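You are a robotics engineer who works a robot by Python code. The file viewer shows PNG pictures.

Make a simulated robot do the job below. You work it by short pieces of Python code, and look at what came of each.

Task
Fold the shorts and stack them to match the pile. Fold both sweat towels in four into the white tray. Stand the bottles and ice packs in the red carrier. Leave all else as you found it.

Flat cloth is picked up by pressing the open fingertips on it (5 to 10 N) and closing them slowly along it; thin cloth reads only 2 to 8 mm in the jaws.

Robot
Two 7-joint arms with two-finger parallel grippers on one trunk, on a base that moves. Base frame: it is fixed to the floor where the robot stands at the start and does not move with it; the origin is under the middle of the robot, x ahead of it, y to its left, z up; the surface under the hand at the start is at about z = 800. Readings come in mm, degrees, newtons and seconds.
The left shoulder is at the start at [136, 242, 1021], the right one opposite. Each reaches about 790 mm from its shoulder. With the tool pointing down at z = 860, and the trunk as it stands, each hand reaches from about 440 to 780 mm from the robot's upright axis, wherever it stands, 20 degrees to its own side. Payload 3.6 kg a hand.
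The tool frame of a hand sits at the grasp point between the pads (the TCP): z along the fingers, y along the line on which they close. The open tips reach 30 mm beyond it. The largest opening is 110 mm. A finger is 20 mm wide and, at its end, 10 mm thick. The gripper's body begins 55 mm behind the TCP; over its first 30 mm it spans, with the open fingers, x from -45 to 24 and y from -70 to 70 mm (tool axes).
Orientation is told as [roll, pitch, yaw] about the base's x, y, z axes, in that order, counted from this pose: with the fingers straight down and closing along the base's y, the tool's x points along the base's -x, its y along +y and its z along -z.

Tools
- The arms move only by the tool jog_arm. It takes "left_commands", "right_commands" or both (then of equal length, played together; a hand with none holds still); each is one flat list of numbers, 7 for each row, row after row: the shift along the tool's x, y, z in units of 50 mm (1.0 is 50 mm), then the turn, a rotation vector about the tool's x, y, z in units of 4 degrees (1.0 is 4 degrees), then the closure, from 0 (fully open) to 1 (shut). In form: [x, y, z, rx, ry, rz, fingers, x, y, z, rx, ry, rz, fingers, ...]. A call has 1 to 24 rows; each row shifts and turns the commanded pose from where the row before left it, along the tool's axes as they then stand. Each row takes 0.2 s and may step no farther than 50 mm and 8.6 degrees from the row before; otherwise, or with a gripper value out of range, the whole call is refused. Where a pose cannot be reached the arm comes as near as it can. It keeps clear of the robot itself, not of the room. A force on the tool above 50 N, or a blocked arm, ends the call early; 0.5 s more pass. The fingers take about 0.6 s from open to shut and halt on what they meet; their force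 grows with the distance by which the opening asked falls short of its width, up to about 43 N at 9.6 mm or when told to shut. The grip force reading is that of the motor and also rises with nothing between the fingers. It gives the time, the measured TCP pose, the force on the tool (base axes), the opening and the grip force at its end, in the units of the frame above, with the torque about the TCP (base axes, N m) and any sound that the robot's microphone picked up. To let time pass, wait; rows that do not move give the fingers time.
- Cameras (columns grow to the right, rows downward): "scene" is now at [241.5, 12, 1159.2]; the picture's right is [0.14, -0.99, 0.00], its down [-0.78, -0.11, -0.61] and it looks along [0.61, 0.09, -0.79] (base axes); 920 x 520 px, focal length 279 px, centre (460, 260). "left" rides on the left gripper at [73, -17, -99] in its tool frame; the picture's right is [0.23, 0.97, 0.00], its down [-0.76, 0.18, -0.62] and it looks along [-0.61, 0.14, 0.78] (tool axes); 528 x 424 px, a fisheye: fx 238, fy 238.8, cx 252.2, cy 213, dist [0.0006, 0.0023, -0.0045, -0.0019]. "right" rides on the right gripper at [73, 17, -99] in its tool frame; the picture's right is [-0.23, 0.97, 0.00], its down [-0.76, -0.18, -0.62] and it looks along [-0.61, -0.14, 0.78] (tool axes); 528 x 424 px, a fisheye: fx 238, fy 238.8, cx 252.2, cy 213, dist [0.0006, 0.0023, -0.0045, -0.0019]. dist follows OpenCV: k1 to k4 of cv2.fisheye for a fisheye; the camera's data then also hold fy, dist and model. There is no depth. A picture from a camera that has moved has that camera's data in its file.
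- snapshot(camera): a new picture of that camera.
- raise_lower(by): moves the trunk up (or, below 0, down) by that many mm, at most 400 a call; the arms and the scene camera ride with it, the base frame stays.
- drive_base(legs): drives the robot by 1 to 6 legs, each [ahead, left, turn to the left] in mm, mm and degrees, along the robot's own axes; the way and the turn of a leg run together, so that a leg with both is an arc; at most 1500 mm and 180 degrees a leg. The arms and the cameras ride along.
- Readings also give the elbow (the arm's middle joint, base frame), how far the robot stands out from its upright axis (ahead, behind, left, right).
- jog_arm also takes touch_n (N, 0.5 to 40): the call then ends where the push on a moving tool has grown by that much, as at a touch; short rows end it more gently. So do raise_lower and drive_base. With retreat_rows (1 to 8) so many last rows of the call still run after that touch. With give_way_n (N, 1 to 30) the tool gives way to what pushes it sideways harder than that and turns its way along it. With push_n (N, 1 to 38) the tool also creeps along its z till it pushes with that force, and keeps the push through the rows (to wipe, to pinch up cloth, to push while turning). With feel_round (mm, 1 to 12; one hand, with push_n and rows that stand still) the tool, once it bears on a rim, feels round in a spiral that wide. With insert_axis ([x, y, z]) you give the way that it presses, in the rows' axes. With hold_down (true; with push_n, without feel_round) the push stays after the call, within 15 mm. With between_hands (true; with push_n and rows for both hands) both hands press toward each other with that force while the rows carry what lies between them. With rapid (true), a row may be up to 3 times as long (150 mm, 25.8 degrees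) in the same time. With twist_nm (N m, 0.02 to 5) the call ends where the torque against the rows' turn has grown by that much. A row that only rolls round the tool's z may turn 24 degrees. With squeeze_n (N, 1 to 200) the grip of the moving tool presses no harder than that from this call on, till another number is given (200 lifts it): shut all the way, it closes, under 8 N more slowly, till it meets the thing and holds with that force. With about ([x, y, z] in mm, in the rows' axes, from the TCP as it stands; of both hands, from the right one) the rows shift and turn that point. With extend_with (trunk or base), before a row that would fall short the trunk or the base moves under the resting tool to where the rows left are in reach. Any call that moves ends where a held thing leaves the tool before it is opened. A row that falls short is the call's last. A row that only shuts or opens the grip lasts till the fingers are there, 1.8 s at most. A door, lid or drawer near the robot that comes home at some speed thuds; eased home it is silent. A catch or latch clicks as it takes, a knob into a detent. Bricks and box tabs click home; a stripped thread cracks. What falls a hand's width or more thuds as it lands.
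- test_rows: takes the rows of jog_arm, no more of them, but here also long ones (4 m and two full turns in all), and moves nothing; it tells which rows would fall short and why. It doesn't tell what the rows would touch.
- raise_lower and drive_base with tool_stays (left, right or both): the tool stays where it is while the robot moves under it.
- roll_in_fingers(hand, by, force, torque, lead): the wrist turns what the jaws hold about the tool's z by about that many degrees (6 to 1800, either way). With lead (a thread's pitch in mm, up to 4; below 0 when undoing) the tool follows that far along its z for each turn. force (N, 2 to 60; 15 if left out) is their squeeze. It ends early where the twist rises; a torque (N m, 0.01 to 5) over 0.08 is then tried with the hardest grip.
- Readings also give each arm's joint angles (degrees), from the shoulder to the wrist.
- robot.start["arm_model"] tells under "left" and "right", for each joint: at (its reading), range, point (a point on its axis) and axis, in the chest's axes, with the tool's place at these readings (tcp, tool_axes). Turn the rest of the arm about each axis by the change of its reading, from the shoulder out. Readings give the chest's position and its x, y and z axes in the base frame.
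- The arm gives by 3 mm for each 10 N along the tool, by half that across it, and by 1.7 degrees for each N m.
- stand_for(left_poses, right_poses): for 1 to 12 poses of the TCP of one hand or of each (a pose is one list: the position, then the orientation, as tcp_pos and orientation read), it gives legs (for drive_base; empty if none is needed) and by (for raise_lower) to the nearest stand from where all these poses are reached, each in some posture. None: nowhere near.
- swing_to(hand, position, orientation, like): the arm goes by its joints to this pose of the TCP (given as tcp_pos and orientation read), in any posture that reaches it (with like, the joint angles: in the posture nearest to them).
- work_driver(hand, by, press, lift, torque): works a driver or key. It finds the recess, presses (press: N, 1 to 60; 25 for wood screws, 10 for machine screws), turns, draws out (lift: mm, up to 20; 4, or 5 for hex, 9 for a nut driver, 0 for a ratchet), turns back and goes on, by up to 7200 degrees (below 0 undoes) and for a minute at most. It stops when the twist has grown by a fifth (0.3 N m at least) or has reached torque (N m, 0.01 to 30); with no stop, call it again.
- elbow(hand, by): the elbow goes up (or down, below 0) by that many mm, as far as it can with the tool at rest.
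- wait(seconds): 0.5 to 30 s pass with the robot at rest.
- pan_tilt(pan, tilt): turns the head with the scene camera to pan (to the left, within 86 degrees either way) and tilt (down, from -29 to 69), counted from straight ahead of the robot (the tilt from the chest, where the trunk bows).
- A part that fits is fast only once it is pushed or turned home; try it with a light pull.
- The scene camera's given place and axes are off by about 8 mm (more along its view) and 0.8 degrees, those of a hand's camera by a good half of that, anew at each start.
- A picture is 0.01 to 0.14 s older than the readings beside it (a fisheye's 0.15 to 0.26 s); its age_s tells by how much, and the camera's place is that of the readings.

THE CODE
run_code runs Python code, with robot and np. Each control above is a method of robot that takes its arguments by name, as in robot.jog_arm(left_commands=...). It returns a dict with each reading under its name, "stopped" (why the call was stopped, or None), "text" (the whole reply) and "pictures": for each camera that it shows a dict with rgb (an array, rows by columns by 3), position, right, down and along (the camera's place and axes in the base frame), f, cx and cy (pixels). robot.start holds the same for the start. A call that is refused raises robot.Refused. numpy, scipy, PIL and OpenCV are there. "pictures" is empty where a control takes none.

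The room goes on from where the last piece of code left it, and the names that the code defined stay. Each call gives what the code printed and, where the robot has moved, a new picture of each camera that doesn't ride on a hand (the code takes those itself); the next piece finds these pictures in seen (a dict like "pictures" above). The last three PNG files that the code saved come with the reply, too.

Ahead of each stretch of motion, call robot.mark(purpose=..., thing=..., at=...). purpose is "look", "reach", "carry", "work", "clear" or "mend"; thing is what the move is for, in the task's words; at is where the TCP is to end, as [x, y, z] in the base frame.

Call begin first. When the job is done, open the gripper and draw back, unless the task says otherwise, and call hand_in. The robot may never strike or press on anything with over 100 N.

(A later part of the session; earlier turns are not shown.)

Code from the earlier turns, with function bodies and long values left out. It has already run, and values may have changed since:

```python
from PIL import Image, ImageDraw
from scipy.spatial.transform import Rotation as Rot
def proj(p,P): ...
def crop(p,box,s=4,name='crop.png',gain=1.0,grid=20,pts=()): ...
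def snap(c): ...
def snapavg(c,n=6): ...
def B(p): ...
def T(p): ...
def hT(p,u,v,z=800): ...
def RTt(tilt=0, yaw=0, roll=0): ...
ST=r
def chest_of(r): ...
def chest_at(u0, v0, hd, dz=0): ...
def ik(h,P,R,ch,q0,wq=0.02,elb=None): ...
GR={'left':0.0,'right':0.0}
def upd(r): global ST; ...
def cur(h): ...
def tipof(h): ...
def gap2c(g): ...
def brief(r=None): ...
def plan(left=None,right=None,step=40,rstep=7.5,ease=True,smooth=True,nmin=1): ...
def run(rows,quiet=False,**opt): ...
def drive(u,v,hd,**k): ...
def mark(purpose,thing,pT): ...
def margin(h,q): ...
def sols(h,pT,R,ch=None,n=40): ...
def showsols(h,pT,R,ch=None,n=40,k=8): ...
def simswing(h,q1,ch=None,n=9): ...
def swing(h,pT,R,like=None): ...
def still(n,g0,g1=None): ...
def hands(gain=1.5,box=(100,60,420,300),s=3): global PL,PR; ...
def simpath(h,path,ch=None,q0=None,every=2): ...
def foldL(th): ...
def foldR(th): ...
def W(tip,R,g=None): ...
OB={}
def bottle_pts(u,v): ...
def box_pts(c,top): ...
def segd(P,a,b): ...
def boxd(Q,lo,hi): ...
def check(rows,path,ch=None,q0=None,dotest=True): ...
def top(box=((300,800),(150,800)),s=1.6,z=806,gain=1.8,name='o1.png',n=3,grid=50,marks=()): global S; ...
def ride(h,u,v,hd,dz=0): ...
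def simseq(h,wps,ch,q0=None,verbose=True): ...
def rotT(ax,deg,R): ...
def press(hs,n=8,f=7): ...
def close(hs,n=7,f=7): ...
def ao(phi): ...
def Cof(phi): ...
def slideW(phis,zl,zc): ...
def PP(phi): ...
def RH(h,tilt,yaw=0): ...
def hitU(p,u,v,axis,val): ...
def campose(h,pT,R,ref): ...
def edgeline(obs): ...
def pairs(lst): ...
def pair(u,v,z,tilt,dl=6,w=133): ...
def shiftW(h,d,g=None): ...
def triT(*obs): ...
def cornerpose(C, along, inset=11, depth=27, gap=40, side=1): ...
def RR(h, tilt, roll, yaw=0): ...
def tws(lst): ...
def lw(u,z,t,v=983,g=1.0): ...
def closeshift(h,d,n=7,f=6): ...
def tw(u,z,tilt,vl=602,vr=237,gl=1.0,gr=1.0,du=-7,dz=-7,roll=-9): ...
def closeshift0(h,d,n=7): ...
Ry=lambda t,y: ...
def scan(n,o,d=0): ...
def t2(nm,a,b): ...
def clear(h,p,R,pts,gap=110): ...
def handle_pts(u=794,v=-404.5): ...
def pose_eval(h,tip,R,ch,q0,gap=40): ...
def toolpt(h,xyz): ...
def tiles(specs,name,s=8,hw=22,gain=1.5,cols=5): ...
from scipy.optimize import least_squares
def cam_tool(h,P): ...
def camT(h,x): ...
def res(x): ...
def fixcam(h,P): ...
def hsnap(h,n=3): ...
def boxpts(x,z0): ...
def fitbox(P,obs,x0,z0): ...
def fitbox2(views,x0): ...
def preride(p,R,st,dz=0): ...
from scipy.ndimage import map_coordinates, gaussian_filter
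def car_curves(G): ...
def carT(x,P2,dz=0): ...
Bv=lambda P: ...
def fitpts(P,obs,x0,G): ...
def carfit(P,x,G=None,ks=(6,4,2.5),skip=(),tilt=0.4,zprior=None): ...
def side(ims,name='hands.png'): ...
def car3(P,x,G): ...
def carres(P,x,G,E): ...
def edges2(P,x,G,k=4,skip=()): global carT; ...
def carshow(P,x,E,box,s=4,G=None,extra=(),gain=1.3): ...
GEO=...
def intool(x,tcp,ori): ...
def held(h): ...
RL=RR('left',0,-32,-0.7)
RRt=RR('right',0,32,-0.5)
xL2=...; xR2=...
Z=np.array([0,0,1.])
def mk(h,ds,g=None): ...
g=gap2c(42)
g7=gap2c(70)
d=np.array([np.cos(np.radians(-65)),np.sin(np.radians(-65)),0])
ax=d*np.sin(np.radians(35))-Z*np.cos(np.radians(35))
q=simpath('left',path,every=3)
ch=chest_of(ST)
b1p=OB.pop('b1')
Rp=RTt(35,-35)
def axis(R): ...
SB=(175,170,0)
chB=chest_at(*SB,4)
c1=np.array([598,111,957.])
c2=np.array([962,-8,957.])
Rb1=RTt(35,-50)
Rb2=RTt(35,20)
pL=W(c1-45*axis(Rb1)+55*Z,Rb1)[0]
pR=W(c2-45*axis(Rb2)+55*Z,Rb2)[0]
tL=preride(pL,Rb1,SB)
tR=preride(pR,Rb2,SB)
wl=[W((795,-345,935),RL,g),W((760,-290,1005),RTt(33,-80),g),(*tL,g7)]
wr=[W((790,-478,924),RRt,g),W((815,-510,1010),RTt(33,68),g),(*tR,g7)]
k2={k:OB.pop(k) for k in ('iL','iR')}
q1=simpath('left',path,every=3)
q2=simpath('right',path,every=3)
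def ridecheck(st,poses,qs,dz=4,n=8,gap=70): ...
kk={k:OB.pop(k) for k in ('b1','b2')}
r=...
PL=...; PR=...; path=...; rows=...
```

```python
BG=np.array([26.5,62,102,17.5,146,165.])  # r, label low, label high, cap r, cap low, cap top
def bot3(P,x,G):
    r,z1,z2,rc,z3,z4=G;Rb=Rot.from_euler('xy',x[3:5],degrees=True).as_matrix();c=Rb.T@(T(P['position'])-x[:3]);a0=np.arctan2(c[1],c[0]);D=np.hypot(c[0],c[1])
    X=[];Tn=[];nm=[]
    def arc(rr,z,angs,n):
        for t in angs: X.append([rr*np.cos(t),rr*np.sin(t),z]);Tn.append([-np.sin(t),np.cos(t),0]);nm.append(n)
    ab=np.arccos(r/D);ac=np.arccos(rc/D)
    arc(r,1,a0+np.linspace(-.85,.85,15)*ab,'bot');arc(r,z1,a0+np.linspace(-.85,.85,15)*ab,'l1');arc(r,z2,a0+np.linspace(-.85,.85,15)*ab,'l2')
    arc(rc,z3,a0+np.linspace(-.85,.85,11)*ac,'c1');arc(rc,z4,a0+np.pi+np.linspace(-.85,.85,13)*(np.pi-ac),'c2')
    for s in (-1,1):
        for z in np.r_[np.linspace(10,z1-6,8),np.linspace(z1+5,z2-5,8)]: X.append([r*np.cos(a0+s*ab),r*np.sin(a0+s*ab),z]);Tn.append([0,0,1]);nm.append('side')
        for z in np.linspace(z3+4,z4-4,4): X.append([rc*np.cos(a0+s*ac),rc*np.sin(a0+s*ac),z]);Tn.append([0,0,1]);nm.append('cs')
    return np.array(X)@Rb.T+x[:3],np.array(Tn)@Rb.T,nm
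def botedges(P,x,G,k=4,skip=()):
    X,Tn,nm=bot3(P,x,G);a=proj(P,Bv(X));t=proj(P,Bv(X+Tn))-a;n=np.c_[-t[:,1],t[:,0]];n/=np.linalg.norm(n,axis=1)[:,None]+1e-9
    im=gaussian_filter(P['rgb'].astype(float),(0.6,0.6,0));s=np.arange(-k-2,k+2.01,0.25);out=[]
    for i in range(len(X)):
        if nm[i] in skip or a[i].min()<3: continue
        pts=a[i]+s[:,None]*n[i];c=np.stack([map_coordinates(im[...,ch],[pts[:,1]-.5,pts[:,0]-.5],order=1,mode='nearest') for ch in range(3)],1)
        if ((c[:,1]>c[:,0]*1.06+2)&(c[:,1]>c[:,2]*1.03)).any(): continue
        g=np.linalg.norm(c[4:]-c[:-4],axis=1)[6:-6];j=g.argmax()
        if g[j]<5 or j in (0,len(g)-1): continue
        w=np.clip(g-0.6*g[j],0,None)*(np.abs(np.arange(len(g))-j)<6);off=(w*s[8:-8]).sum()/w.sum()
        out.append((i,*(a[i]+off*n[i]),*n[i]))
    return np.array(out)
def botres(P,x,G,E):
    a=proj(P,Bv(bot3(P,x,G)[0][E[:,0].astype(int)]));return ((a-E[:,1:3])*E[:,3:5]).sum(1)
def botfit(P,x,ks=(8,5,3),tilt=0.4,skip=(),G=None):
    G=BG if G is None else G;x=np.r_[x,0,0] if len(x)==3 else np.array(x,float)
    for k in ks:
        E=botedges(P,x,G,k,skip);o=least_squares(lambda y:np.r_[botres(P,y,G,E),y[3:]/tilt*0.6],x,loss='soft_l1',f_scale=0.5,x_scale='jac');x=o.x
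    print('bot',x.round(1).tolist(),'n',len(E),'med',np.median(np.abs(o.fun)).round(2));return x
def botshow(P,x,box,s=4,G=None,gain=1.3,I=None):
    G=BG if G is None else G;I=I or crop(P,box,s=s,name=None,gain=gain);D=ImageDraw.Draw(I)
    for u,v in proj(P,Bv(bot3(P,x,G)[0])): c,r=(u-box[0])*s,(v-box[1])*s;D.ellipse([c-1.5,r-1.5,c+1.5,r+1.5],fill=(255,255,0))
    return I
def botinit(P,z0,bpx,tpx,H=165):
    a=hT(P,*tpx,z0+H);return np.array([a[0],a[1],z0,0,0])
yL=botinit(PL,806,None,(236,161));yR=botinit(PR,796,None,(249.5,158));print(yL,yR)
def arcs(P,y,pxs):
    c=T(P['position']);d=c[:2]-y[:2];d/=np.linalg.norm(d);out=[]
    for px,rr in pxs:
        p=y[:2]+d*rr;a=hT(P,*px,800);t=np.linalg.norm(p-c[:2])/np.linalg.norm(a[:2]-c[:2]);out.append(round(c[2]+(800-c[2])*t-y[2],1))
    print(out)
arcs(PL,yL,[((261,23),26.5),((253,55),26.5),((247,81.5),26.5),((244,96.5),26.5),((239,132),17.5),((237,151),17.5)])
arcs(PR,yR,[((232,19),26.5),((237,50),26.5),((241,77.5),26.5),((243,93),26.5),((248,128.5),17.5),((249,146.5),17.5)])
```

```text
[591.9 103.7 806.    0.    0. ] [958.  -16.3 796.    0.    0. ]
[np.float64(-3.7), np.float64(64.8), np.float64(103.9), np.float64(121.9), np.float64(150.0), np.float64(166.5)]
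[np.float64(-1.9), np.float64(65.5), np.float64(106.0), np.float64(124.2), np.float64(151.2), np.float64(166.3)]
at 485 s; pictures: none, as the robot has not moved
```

```python
BG=np.array([26.5,66,106,17,151,167.])
yL=botfit(PL,yL-[0,0,1,0,0]);yR=botfit(PR,yR)
for it in range(4):
    EbL=botedges(PL,yL,BG,3);EbR=botedges(PR,yR,BG,3)
    o=least_squares(lambda y:np.r_[botres(PL,y[:5],y[10:],EbL),botres(PR,y[5:10],y[10:],EbR),y[3:5]*1.5,y[8:10]*1.5,(y[2]-805)/1.,(y[7]-795)/1.],np.r_[yL,yR,BG],loss='soft_l1',f_scale=0.5,x_scale='jac')
    yL,yR,BG=o.x[:5],o.x[5:10],o.x[10:]
print(yL.round(1),yR.round(1),BG.round(1),np.median(np.abs(o.fun)))
side([botshow(PL,yL,(190,10,310,190),s=6),botshow(PR,yR,(180,10,300,190),s=6)])
VB1={'left':(PL,EbL,yL.copy()),'right':(PR,EbR,yR.copy())}
```

```text
bot [590.6, 106.1, 806.5, 0.3, -0.2] n 107 med 0.34
bot [955.9, -16.3, 794.7, -0.2, 1.1] n 107 med 0.52
[591.7 105.  805.8   0.1  -0.4] [957.2 -16.  794.2  -0.1   0.8] [ 27.6  67.9 107.4  17.5 151.5 166.6] 0.13951529599064705
at 485 s; pictures: hands.png
```

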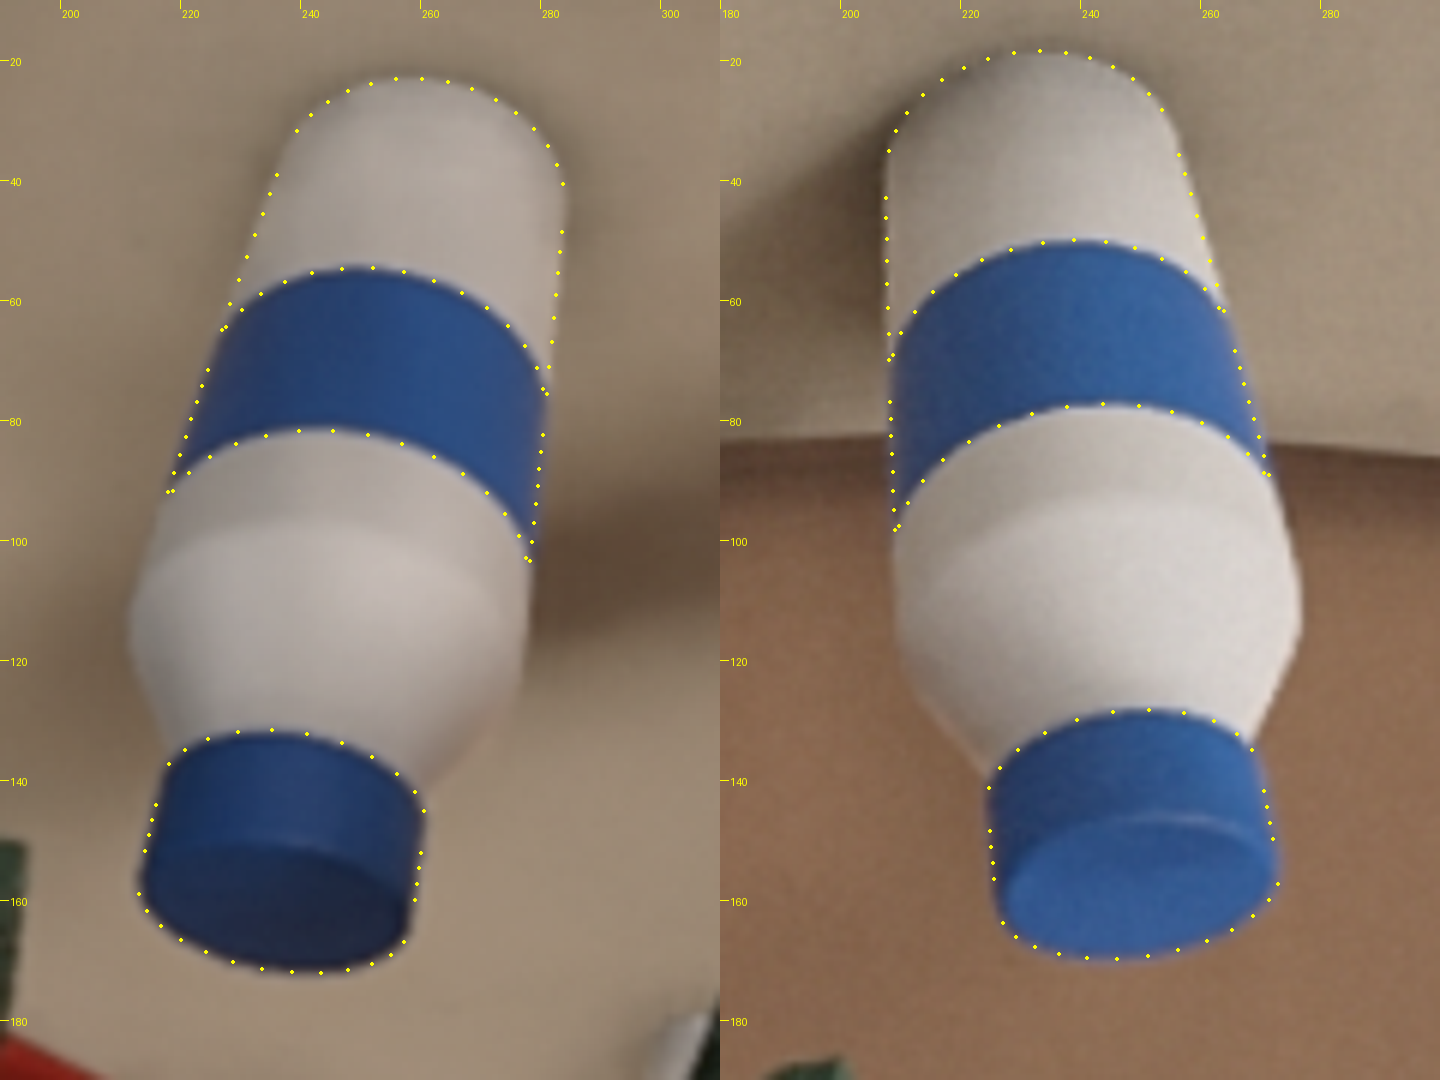

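```python
def capgrasp(y,R):
    Rb=Rot.from_euler('xy',y[3:5],degrees=True).as_matrix();c=y[:3]+Rb@[0,0,(BG[4]+BG[5])/2];d=axis(R).copy();d[2]=0;d/=np.linalg.norm(d);return c+6.5*d-3.5*Z
tl=capgrasp(yL,Rb1);tr=capgrasp(yR,Rb2);print(tl,tr);g5=gap2c(50)
kk={k:OB.pop(k) for k in ('b1','b2')}
rows,path=plan(left=[W(tl-18*axis(Rb1),Rb1,gap2c(58)),W(tl,Rb1,g5)],right=[W(tr-18*axis(Rb2),Rb2,gap2c(58)),W(tr,Rb2,g5)],step=14)
if check(rows,path):
    run(rows);snap('left')
    PL=hsnap('left');PR=hsnap('right')
    yL2=botfit(PL,yL);yR2=botfit(PR,yR)
    side([botshow(PL,yL2,(180,0,330,240),s=5),botshow(PR,yR2,(170,0,330,240),s=5)])
    for h,y,R in (('left',yL2,Rb1),('right',yR2,Rb2)): print(h,'want-tip in tool',(R.T@B(capgrasp(y,R)-tipof(h))).round(1))
```

```text
[594.8  99.8 961.3] [965.4 -13.5 949.8]
  left n 5 clear (200, 'pile/fing', 4) ik err 0.0 margin 14 q [  82.   15.  -72.  125.   88. -108.   85.] elb [ 556.  465. 1043.]
  right n 5 clear (210, 'pile/upper', 4) ik err 0.0 margin 35 q [ 94.  15. -68.  37.  90. -72.  19.] elb [ 567. -127. 1110.]
  every row is in reach
t=486.5 stop=None base=[170.4 169.9] hd=-0.5 chest z=1140.8
 left: tcp[583.5 112.8 985.9] tip[594.5  99.7 961.2] o[ -0.  -34.7 -50.2] F[ 0.  -0.5  0.4] gap 49.6 gf 0.1 q[  82   15  -72  125   88 -108   85] el[ 557.  466. 1045.]
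 right: tcp[948.7 -19.6 974.6] tip[964.8 -13.7 949.9] o[  0.  -34.7  20.1] F[-0.5  0.1  0.3] gap 49.6 gf 0.0 q[ 94  15 -68  37  90 -73  20] el[ 566. -127. 1109.]
 left joints allow a turn about the tool's z of: [250.0, -80.0] | right joints allow a turn about the tool's z of: [150.0, -190.0]
bot [592.7, 103.7, 804.7, -0.0, -0.5] n 109 med 0.14
bot [957.6, -15.5, 793.9, -0.0, 0.7] n 106 med 0.19
left want-tip in tool [-0.4  0.2  1.5]
right want-tip in tool [-0.5  0.2  0.9]
at 487 s; pictures: scene, hands.png
```

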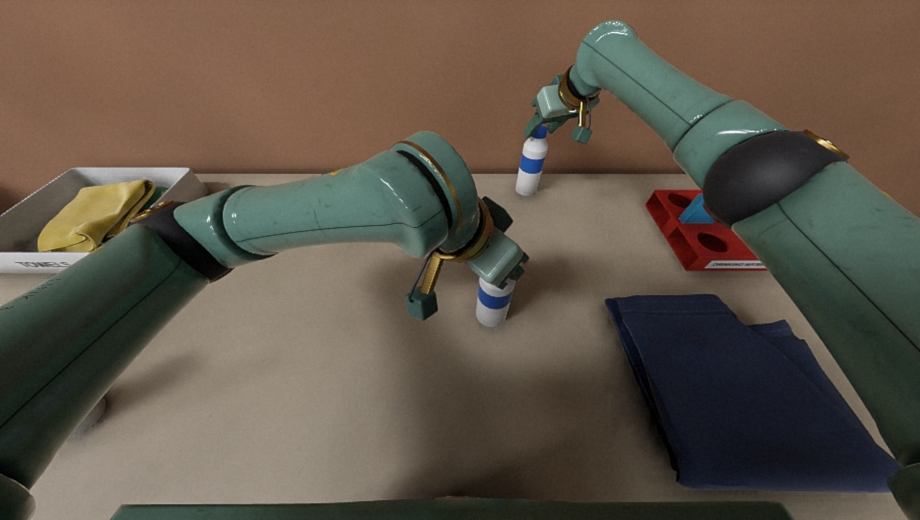

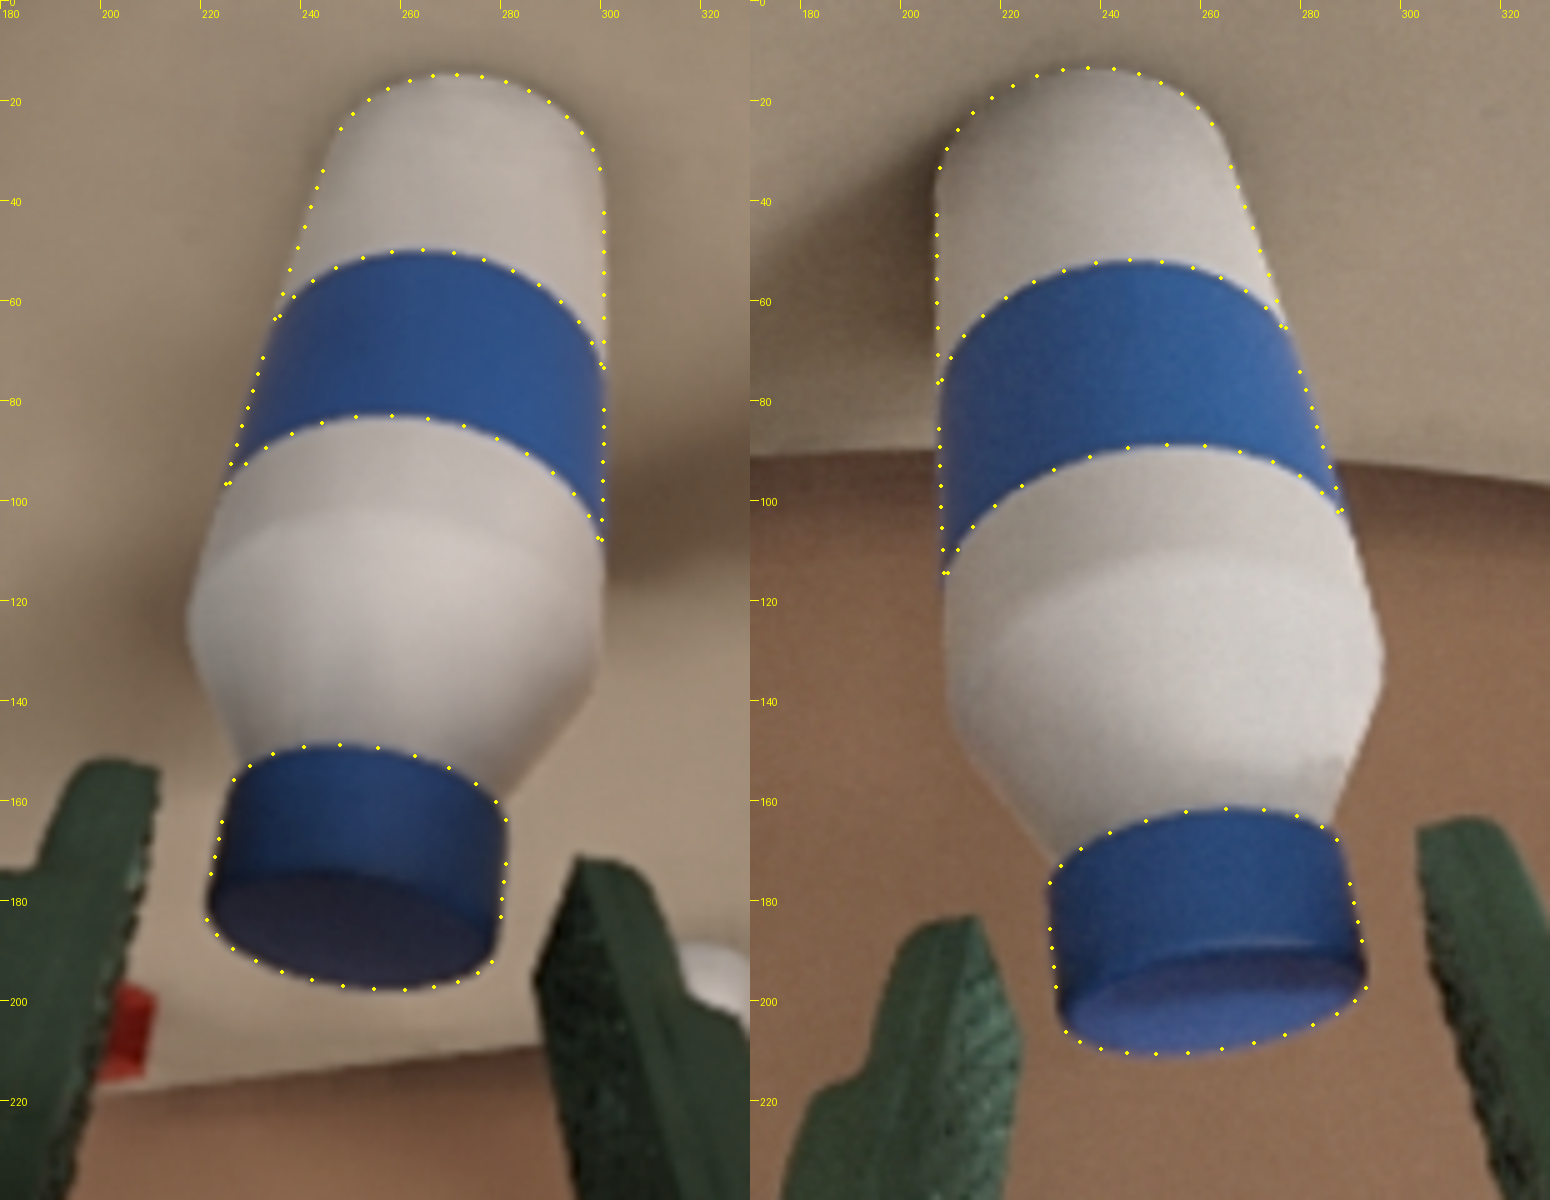

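```python
r=upd(robot.jog_arm(left_commands=[0,0,2/50,0,0,0,gap2c(45),0,0,0,0,0,0,1.0],right_commands=[0,0,1.5/50,0,0,0,gap2c(45),0,0,0,0,0,0,1.0],squeeze_n=32));GR['left']=GR['right']=1.0;brief(r)
SC=(172,-172,-8.5);chC=chest_at(*SC,4)
RfL=RTt(35,-52);RfR=RTt(35,45)
hFL=np.array([859,-361.]);hFR=np.array([857,-461.])
# poses on arrival
aL=W((835,-290,1050),RfL)[0];aR=W((925,-480,1045),RTt(35,25))[0]
tL=preride(aL,RfL,SC);tR=preride(aR,RTt(35,25),SC);print(tL[0],tR[0])
pl,Rl=cur('left');pr,Rr=cur('right')
rows,path=plan(left=[(pl+40*Z,Rl,1.0),(*tL,1.0)],right=[(pr+40*Z,Rr,1.0),(*tR,1.0)],step=28)
print(check(rows,path));q1=simpath('left',path,every=4);q2=simpath('right',path,every=4)
ridecheck(SC,{'left':tL,'right':tR},{'left':q1,'right':q2},n=16,gap=35)
for yw in (-45,-52,-60): pose_eval('left',(*(hFL+6.5*np.array([np.cos(np.radians(yw)),np.sin(np.radians(yw))])),965),RTt(35,yw),chC,q1,46)
for yw in (40,45,55,65): pose_eval('right',(*(hFR+6.5*np.array([np.cos(np.radians(yw)),np.sin(np.radians(yw))])),955),RTt(35,yw),chC,q2,46)
```

```text
t=487.9 stop=None base=[170.4 169.9] hd=-0.5 chest z=1140.8
 left: tcp[584.2 111.9 984.1] tip[595.2  98.7 959.5] o[  0.  -34.8 -50.2] F[-0.4 -0.4  0.6] gap 35.3 gf 25.3 q[  82   15  -72  124   88 -108   84] el[ 556.  464. 1044.]
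 right: tcp[950.  -20.  973.2] tip[966.  -14.2 948.5] o[ -0.1 -34.6  20.1] F[-0.3  0.5  0.8] gap 35.0 gf 25.4 q[ 94  14 -68  36  90 -72  19] el[ 567. -125. 1110.]
 left joints allow a turn about the tool's z of: [250.0, -80.0] | right joints allow a turn about the tool's z of: [150.0, -190.0]
[ 831.   157.2 1074.6] [ 944.5  -39.7 1069.6]
  left n 12 clear (220, 'pile/fing', 0) ik err 0.0 margin 20 q [ 93.   7. -55.  68.  93. -99.  39.] elb [ 574.  425. 1108.]
  right n 12 clear (217, 'pile/upper', 0) ik err 0.0 margin 19 q [104.  11. -59.  21. 102. -86.  -2.] elb [ 569. -108. 1170.]
  every row is in reach
True
   left 0 [ 584.  112. 1000.] [  84.   15.  -71.  124.   91. -109.   85.] e 0.0 elb [ 561.  463. 1057.]
   left 4 [ 611.  117. 1051.] [  91.   15.  -67.  119.   99. -110.   84.] e 0.0 elb [ 569.  463. 1096.]
   left 8 [ 723.  137. 1071.] [  90.   14.  -60.   97.   98. -107.   63.] e 0.0 elb [ 569.  460. 1094.]
   left 11 [ 831.  157. 1075.] [ 93.   7. -55.  68.  93. -99.  39.] e 0.0 elb [ 574.  425. 1108.]
   right 0 [950. -20. 989.] [ 95.  14. -67.  35.  91. -74.  19.] e 0.0 elb [ 568. -123. 1118.]
   right 4 [ 949.  -22. 1043.] [101.  12. -64.  30.  96. -81.  13.] e 0.0 elb [ 570. -115. 1148.]
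   right 8 [ 947.  -31. 1066.] [104.  11. -61.  24. 100. -84.   4.] e 0.0 elb [ 569. -109. 1165.]
   right 11 [ 944.  -40. 1070.] [104.  11. -59.  21. 102. -86.  -2.] e 0.0 elb [ 569. -108. 1170.]
 ride left (96, 'handle/fing', np.float64(1.0))
 ride right (61, 'handle/cam', np.float64(0.69))
   left [ 864. -366.  965.] [ 91.  -7. -62.  45.  78. -80.  33.] err 0.0 m 16 (17, 'handle/fing') elb [ 589.  -60. 1096.] reach 577
   left [ 863. -366.  965.] [ 91.  -7. -59.  42.  82. -80.  22.] err 0.0 m 16 (20, 'handle/fing') elb [ 589.  -60. 1097.] reach 581
   left [ 862. -367.  965.] [ 91.  -8. -56.  37.  86. -80.   9.] err 0.0 m 15 (23, 'handle/fing') elb [ 588.  -65. 1102.] reach 588
   right [ 862. -457.  955.] [ 87.  28. -60.  60. 105. -84.   0.] err 0.0 m 51 (18, 'handle/body') elb [ 486. -595. 1082.] reach 550
   right [ 862. -456.  955.] [ 87.  27. -59.  55. 108. -86.  -7.] err 0.0 m 50 (21, 'handle/fing') elb [ 491. -588. 1083.] reach 558
   right [ 861. -456.  955.] [ 89.  23. -55.  45. 114. -94. -20.] err 0.0 m 43 (26, 'handle/fing') elb [ 503. -569. 1089.] reach 577
   right [ 860. -455.  955.] [  92.   15.  -50.   27.  116. -102.  -35.] err 0.0 m 25 (31, 'handle/fing') elb [ 520. -535. 1110.] reach 597
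at 488 s; pictures: scene
```

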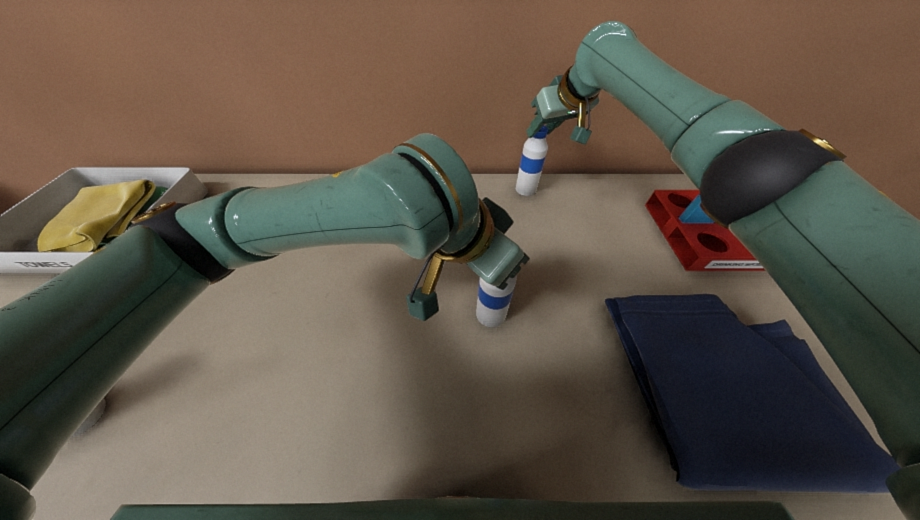

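```python
aL=W((848,-285,1045),RfL)[0];RaR=RTt(35,22);aR=W((912,-480,1040),RaR)[0]
tL=preride(aL,RfL,SC);tR=preride(aR,RaR,SC)
rows,path=plan(left=[(pl+45*Z,Rl,1.0),(*tL,1.0)],right=[(pr+45*Z,Rr,1.0),(*tR,1.0)],step=28)
if check(rows,path):
    mark('carry','bottles',W((863,-366,965),RfL)[0]);r=run(rows)
    print(ST['left_wrist_torque'],ST['right_wrist_torque'])
    if not r['stopped'] and min(ST['left_finger_gap'],ST['right_finger_gap'])>32:
        r=drive(*SC);snap('left')
        PL=hsnap('left');PR=hsnap('right');S=snapavg('scene',3)
        side([crop(PL,(110,0,420,240),s=3,name=None,gain=1.3),crop(PR,(130,0,440,240),s=3,name=None,gain=1.3)])
```

```text
left n 13 clear (220, 'pile/fing', 0) ik err 0.0 margin 20 q [ 93.   7. -54.  65.  92. -98.  35.] elb [ 574.  423. 1108.]
  right n 13 clear (217, 'pile/upper', 0) ik err 0.0 margin 31 q [100.  19. -62.  40. 101. -86.  12.] elb [ 562. -152. 1147.]
  every row is in reach
t=491.8 stop=None base=[170.4 169.9] hd=-0.5 chest z=1140.6
 left: tcp[ 842.3  164.7 1069.9] tip[ 854.6  152.8 1045.3] o[  0.1 -34.9 -44.1] F[-0.1 -0.3 -3.2] gap 35.3 gf 25.0 q[ 92   7 -53  66  92 -99  36] el[ 574.  423. 1106.]
 right: tcp[ 930.7  -40.6 1064.1] tip[ 945.7  -32.  1039.6] o[ -0.3 -35.2  30.2] F[-0.6  0.2 -3.2] gap 35.0 gf 26.1 q[100  20 -61  42  99 -87  13] el[ 561. -155. 1144.]
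 left joints allow a turn about the tool's z of: [200.0, -130.0] | right joints allow a turn about the tool's z of: [160.0, -180.0]
[0.11, 0.04, 0.01] [0.01, 0.03, -0.07]
t=504.2 stop=None base=[ 174.4 -175.1] hd=-8.4 chest z=1140.6
 left: tcp[ 838.2 -271.8 1070.5] tip[ 848.9 -285.3 1045.9] o[  0.1 -35.  -52. ] F[-0.2 -0.3 -3.1] gap 35.3 gf 25.2 q[ 92   7 -53  66  92 -99  36] el[ 607.   21. 1106.]
 right: tcp[ 897.6 -487.2 1065. ] tip[ 913.7 -480.8 1040.5] o[ -0.1 -35.2  22.1] F[-0.5  0.3 -3. ] gap 35.0 gf 25.7 q[100  20 -61  42 100 -87  13] el[ 517. -550. 1144.]
at 504 s; pictures: scene, hands.png
```

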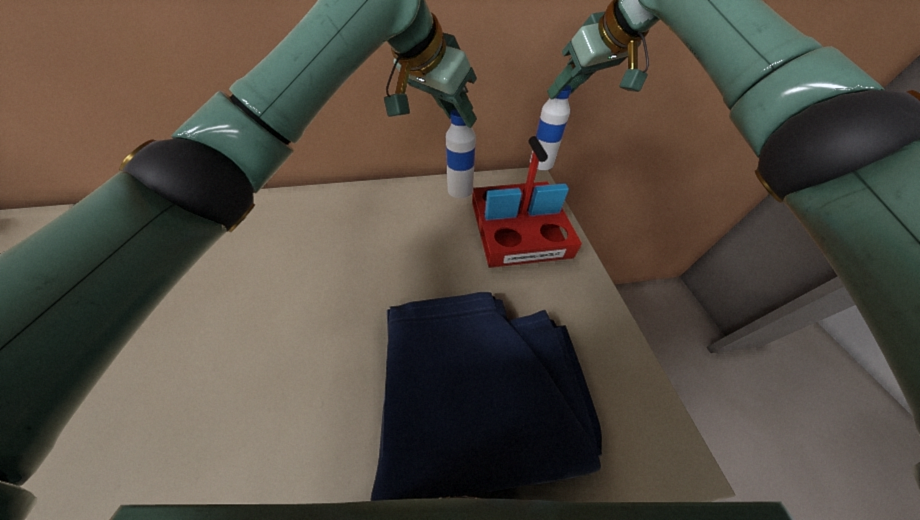

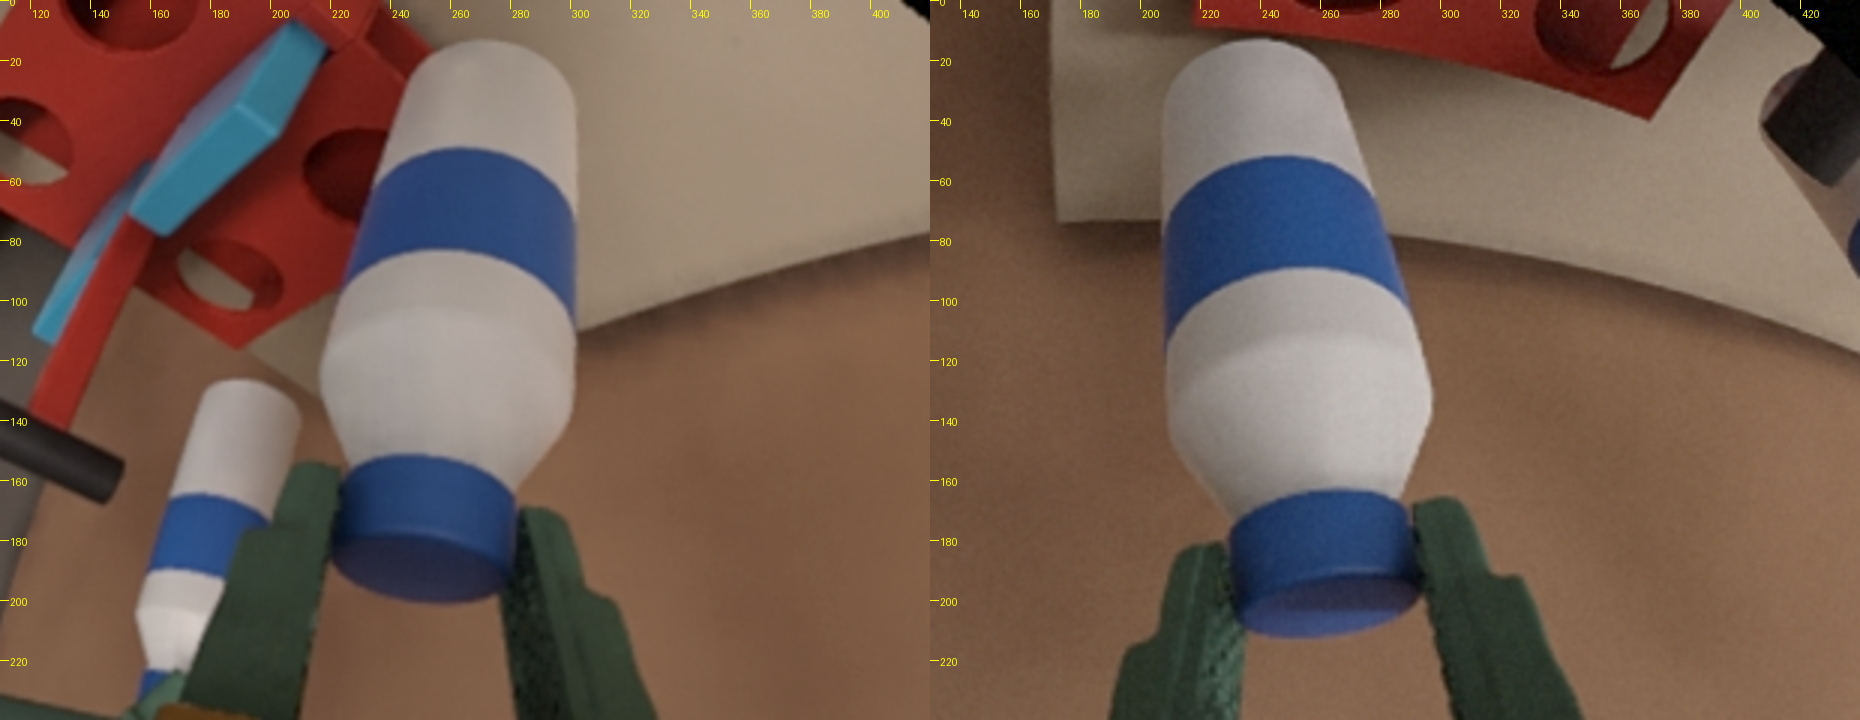

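```python
def heldinit(h,R):
    d=axis(cur(h)[1]).copy();d[2]=0;d/=np.linalg.norm(d);return np.r_[tipof(h)-6.5*d+3.5*Z-159*Z,0,0]
yL=botfit(PL,heldinit('left',RfL),tilt=1.5);yR=botfit(PR,heldinit('right',RaR),tilt=1.5)
def bot_in_tool(h,y):
    p,R=cur(h);a=Rot.from_euler('xy',y[3:5],degrees=True).as_matrix()@Z;return R.T@B(y[:3]-p),R.T@B(a)
BT={'left':bot_in_tool('left',yL),'right':bot_in_tool('right',yR)};print(BT)
def tcp_for(h,bottom,R): return np.array(bottom)-T(R@BT[h][0])
def bot_now(h):
    p,R=cur(h);a=T(R@BT[h][1]);return np.r_[p+T(R@BT[h][0]),np.degrees(-a[1]),np.degrees(a[0])]
xL3,EL=carfit(PL,xL2,ks=(6,4,2.5))
hl=carT(xL3,(GEO[2],GEO[3]))[0];hr_=carT(xR2,(GEO[2],-GEO[3]))[0];print(hl,hr_)
RfR=RTt(35,48)
wl=[(tcp_for('left',hl+[-2,25,26],RfL),RfL,1.0),(tcp_for('left',hl+12*Z,RfL),RfL,1.0)]
wr=[(tcp_for('right',hr_+[18,-10,26],RTt(35,40)),RTt(35,40),1.0),(tcp_for('right',hr_+12*Z,RfR),RfR,1.0)]
rows,path=plan(left=wl,right=wr,step=16,rstep=5)
if check(rows,path):
    run(rows);snap('left')
    PL=hsnap('left');PR=hsnap('right');S=snapavg('scene',4)
    yL=botfit(PL,bot_now('left'),tilt=1.5,ks=(4,2.5));yR=botfit(PR,bot_now('right'),tilt=1.5,ks=(4,2.5))
    xL4,EL=carfit(PL,xL3,ks=(6,4,2.5));xR4,ER=carfit(PR,xR2,ks=(6,4,2.5))
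    bx=(110,0,400,150);bx2=(130,0,420,150)
    a=botshow(PL,yL,bx,s=6,I=carshow(PL,xL4,EL,bx,s=6));b=botshow(PR,yR,bx2,s=6,I=carshow(PR,xR4,ER,bx2,s=6));a.save('a.png');b.save('b.png')
    print('L hole-bottom',(carT(xL4,(GEO[2],GEO[3]))[0]-yL[:3]).round(1),'R',(carT(xR4,(GEO[2],-GEO[3]))[0]-yR[:3]).round(1))
```

```text
bot [845.2, -278.9, 892.8, -0.1, -0.6] n 98 med 0.18
bot [906.3, -482.2, 885.9, 0.3, 0.2] n 97 med 0.16
{'left': (array([ 93.8,   0.8, 151.2]), array([-0.6, -0. , -0.8])), 'right': (array([ 95.2,   1.6, 152.1]), array([-0.6, -0. , -0.8]))}
car [794.2, -407.8, 856.2, -0.6, -0.4, -0.3] n 157 med 0.15
[ 860.4 -358.8  856.2] [ 858.  -460.4  842.4]
  left n 7 clear (38, 'handle/fing', 6) ik err 0.0 margin 13 q [ 97. -10. -55.  38.  84. -86.  23.] elb [ 588.  -68. 1130.]
  right n 7 clear (34, 'handle/fing', 6) ik err 0.0 margin 40 q [ 93.  25. -55.  51. 113. -96.  -7.] elb [ 503. -576. 1111.]
  every row is in reach
t=506.1 stop=None base=[ 174.5 -175.2] hd=-8.4 chest z=1140.5
 left: tcp[ 853.2 -352.7 1045.9] tip[ 863.8 -366.2 1021.3] o[  0.2 -34.9 -52.1] F[-0.3 -0.4 -3. ] gap 35.3 gf 25.5 q[ 96 -10 -54  39  84 -87  23] el[ 587.  -68. 1129.]
 right: tcp[ 852.8 -470.3 1033.1] tip[ 864.3 -457.4 1008.6] o[  0.2 -35.1  48. ] F[-0.8 -0.1 -2.7] gap 35.0 gf 25.8 q[ 92  25 -54  51 112 -96  -6] el[ 501. -577. 1110.]
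 left joints allow a turn about the tool's z of: [190.0, -150.0] | right joints allow a turn about the tool's z of: [190.0, -160.0]
bot [860.2, -358.7, 867.8, 0.4, -0.5] n 97 med 0.14
bot [858.0, -461.7, 854.1, 0.3, 0.6] n 97 med 0.22
car [795.8, -408.1, 861.7, -2.8, 1.6, 2.6] n 81 med 0.41
car [793.2, -412.6, 850.1, 3.7, -1.9, 6.5] n 72 med 0.35
L hole-bottom [ 3.7 -3.1 -7.6] R [ 3.7  3.8 -9.9]
at 506 s; pictures: scene, a.png, b.png
```

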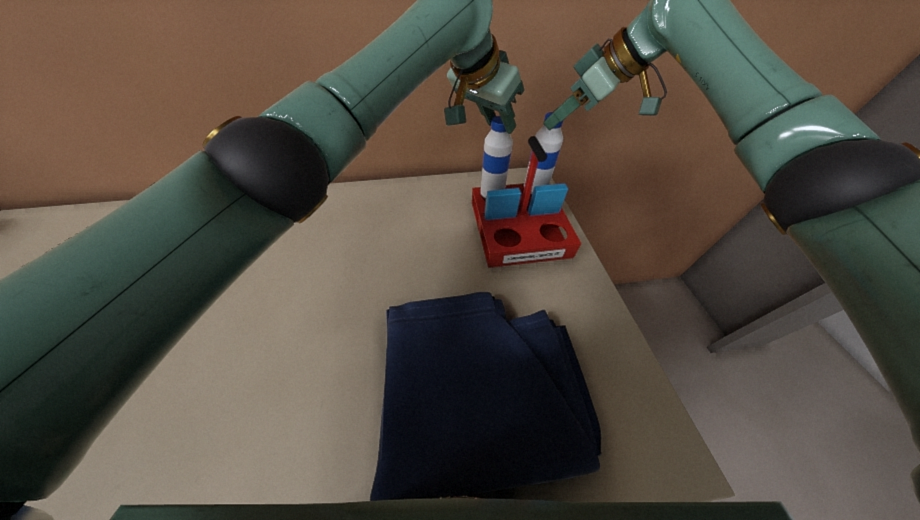

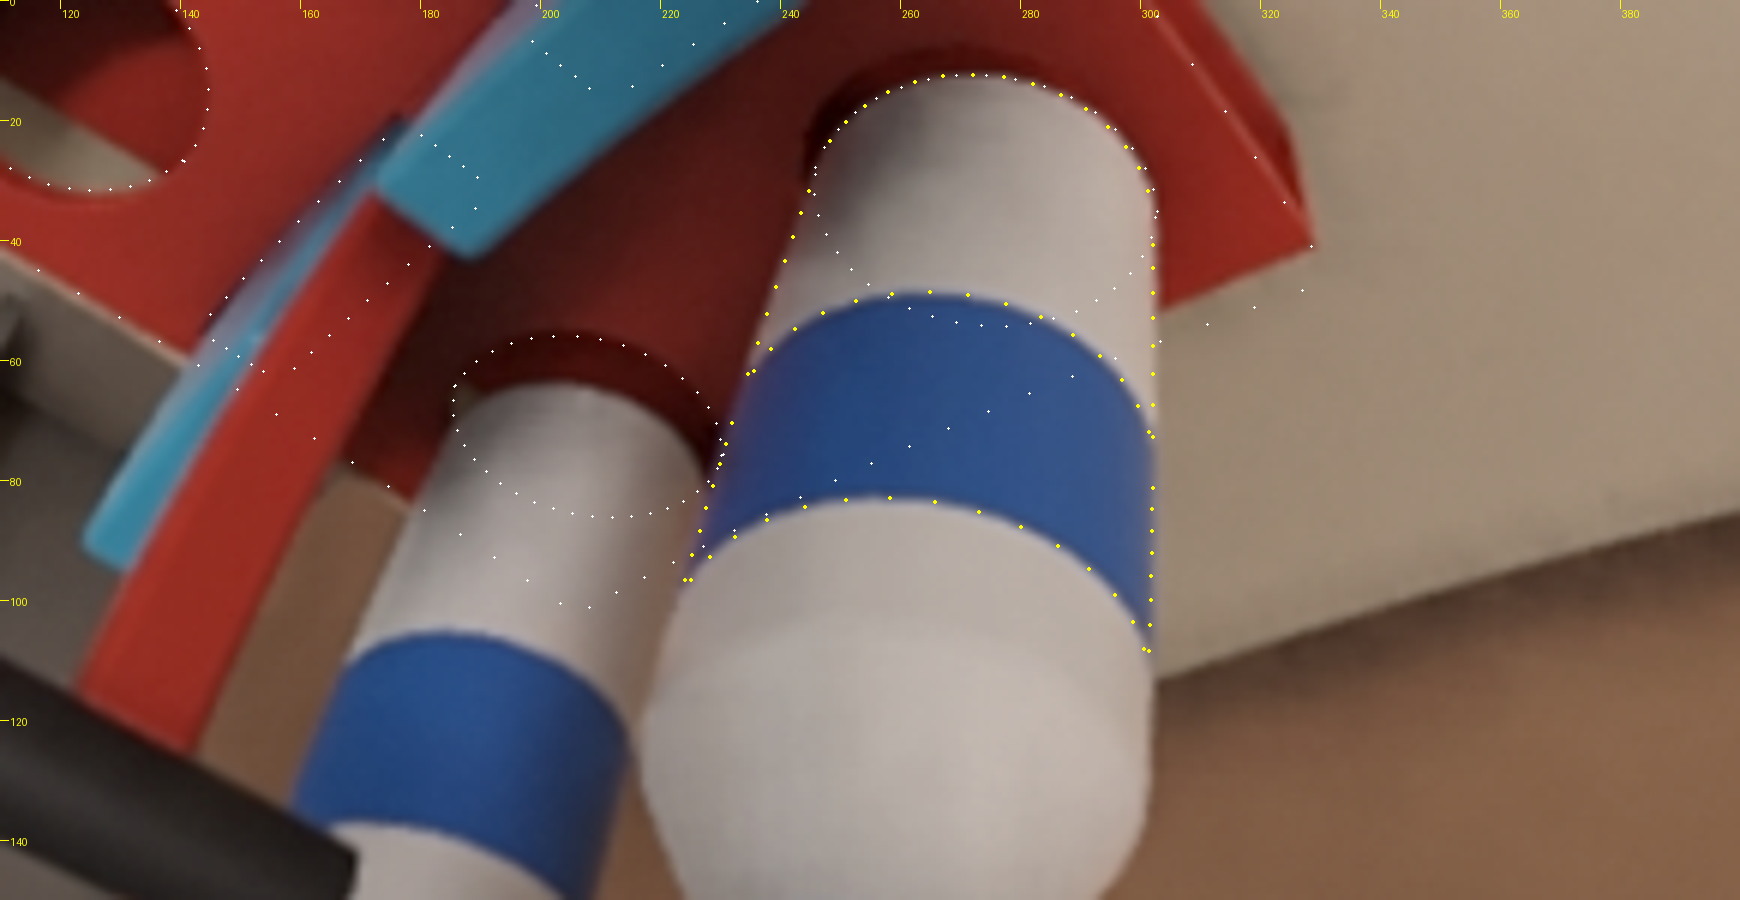

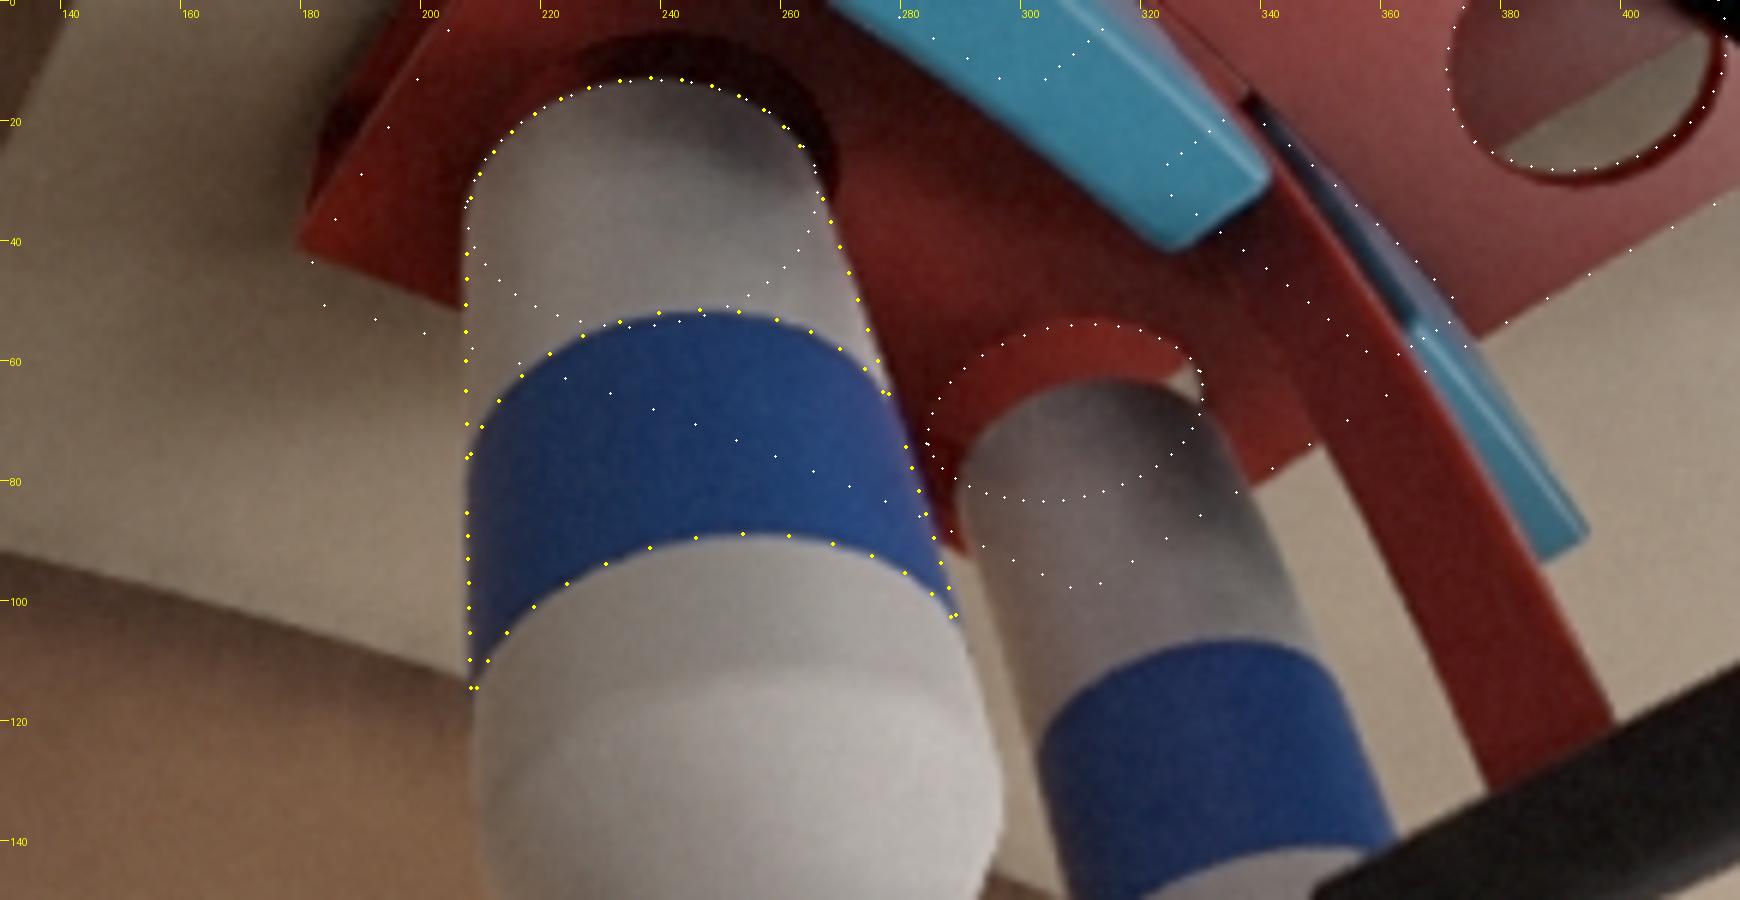

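```python
import cv2
def botmask(P,ys,dil=1.5):
    M=np.zeros(P['rgb'].shape[:2],np.uint8);a=np.linspace(0,2*np.pi,36)
    for y in ys:
        Rb=Rot.from_euler('xy',y[3:5],degrees=True).as_matrix();prof=[(0,BG[0]),(40,BG[0]),(80,BG[0]),(125,BG[0]),(151,BG[3]),(167,BG[3])]
        for (za,ra),(zb,rb) in zip(prof[:-1],prof[1:]):
            X=np.r_[np.c_[(ra+dil*.5)*np.cos(a),(ra+dil*.5)*np.sin(a),za+0*a],np.c_[(rb+dil*.5)*np.cos(a),(rb+dil*.5)*np.sin(a),zb+0*a]]@Rb.T+y[:3];px=proj(P,Bv(X))
            if px.min()<-5000: continue
            cv2.fillConvexPoly(M,cv2.convexHull(np.round((px-.5)*16).astype(np.int32)),1,shift=4)
    return M
def edges3(P,x,G,k=3,M=None):
    Q,N,nm=car_curves(G[:8]);X=car3(P,x,G);Tn=carT(np.r_[0,0,0,x[3]],np.c_[-N[:,1],N[:,0]]);Nw=carT(np.r_[0,0,0,x[3]],N);c0=T(P['position'])
    a=proj(P,Bv(X));t=proj(P,Bv(X+Tn))-a;b=proj(P,Bv(X+Nw))-a
    n=np.c_[-t[:,1],t[:,0]];n/=np.linalg.norm(n,axis=1)[:,None]+1e-9;n*=np.sign((n*b).sum(1))[:,None]
    im=gaussian_filter(P['rgb'].astype(float),(0.5,0.5,0));H,Wd=im.shape[:2];s=np.arange(-k-2,k+2.01,0.25);out=[]
    Md=None if M is None else cv2.dilate(M,np.ones((3,3),np.uint8))
    for i in range(len(Q)):
        if nm[i][0]=='s' or not(6<a[i,0]<Wd-6 and 2.5<a[i,1]<H-6) or np.hypot(a[i,0]-252,a[i,1]-213)>255: continue
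        if nm[i][:2]=='ou' and (c0-X[i])@Nw[i]>0: continue
        pts=a[i]+s[:,None]*n[i];c=np.stack([map_coordinates(im[...,ch],[pts[:,1]-.5,pts[:,0]-.5],order=1,mode='nearest') for ch in range(3)],1)
        bad=np.zeros(len(s),bool) if Md is None else map_coordinates(Md,[pts[:,1]-.5,pts[:,0]-.5],order=0,mode='nearest')>0
        if bad[np.abs(s)<=1].any(): continue
        if (c[~bad,2]>c[~bad,0]*1.02+2).any() or (c[~bad,1]>c[~bad,0]*1.02+2).any(): continue
        top=c[-4] if nm[i][0]=='h' else c[3]
        if not top[0]>1.5*top[1]: continue
        g=np.linalg.norm(c[4:]-c[:-4],axis=1);g[bad[4:]|bad[:-4]]=0;g=g[6:-6];j=g.argmax()
        if g[j]<3.5 or j in (0,len(g)-1) or g[j-1]==0 or g[j+1]==0: continue
        w=np.clip(g-0.6*g[j],0,None)*(np.abs(np.arange(len(g))-j)<6);off=(w*s[8:-8]).sum()/w.sum()
        out.append((i,*(a[i]+off*n[i]),*n[i]))
    return np.array(out)
def carfit3(P,x,M,ks=(4,3,2,2),tiltprior=None):
    x=np.array(x,float);t0=x[3:].copy() if tiltprior is None else np.array(tiltprior)
    for k in ks:
        E=edges3(P,x,GEO,k,M)
        o=least_squares(lambda y:np.r_[carres(P,y,GEO,E),(y[3:]-t0)/0.15],x,loss='soft_l1',f_scale=0.4,x_scale='jac');x=o.x
    print('car',x.round(1).tolist(),'n',len(E),'med',np.median(np.abs(o.fun)).round(2));return x,E
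def tocar(x,p): return Rot.from_euler('xyz',[x[4],x[5],x[3]],degrees=True).as_matrix().T@(np.array(p)-x[:3])
def fromcar(x,p): return Rot.from_euler('xyz',[x[4],x[5],x[3]],degrees=True).as_matrix()@np.array(p)+x[:3]
xl0=np.r_[xL3[:3],-0.6,-0.1,-0.5];xr0=np.r_[xR2[:3],-0.5,0,0.8]
yRinL=botfit(PL,np.r_[fromcar(xl0,tocar(xr0,yR[:3])),0,0],ks=(5,3,2),skip=('c1','c2','cs'));yLinR=botfit(PR,np.r_[fromcar(xr0,tocar(xl0,yL[:3])),0,0],ks=(5,3,2),skip=('c1','c2','cs'))
xL4,EL=carfit3(PL,xl0,botmask(PL,[yL,yRinL]));xR4,ER=carfit3(PR,xr0,botmask(PR,[yR,yLinR]))
print('cam L: L',(tocar(xL4,yL[:3])-[GEO[2],GEO[3],0]).round(1),'R',(tocar(xL4,yRinL[:3])-[GEO[2],-GEO[3],0]).round(1))
print('cam R: L',(tocar(xR4,yLinR[:3])-[GEO[2],GEO[3],0]).round(1),'R',(tocar(xR4,yR[:3])-[GEO[2],-GEO[3],0]).round(1))
bx=(100,0,340,110);bx2=(170,0,420,110)
a=botshow(PL,yRinL,bx,s=7,I=carshow(PL,xL4,EL,bx,s=7,gain=1.7));b=botshow(PR,yLinR,bx2,s=7,I=carshow(PR,xR4,ER,bx2,s=7,gain=1.7));a.save('a.png');b.save('b.png')
```

```text
bot [861.6, -463.9, 866.8, 0.2, -0.7] n 68 med 0.12
bot [856.4, -356.6, 854.9, 0.4, 0.7] n 73 med 0.13
car [793.5, -410.4, 856.8, -0.5, -0.1, -0.5] n 68 med 0.2
car [789.1, -410.4, 845.4, -0.5, 0.0, 0.8] n 71 med 0.15
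cam L: L [ 0.6  2.7 10.5] R [ 3.  -3.3  9.3]
cam R: L [ 1.1  4.8 10.4] R [ 3.6 -1.1  9.7]
at 506 s; pictures: a.png, b.png
```

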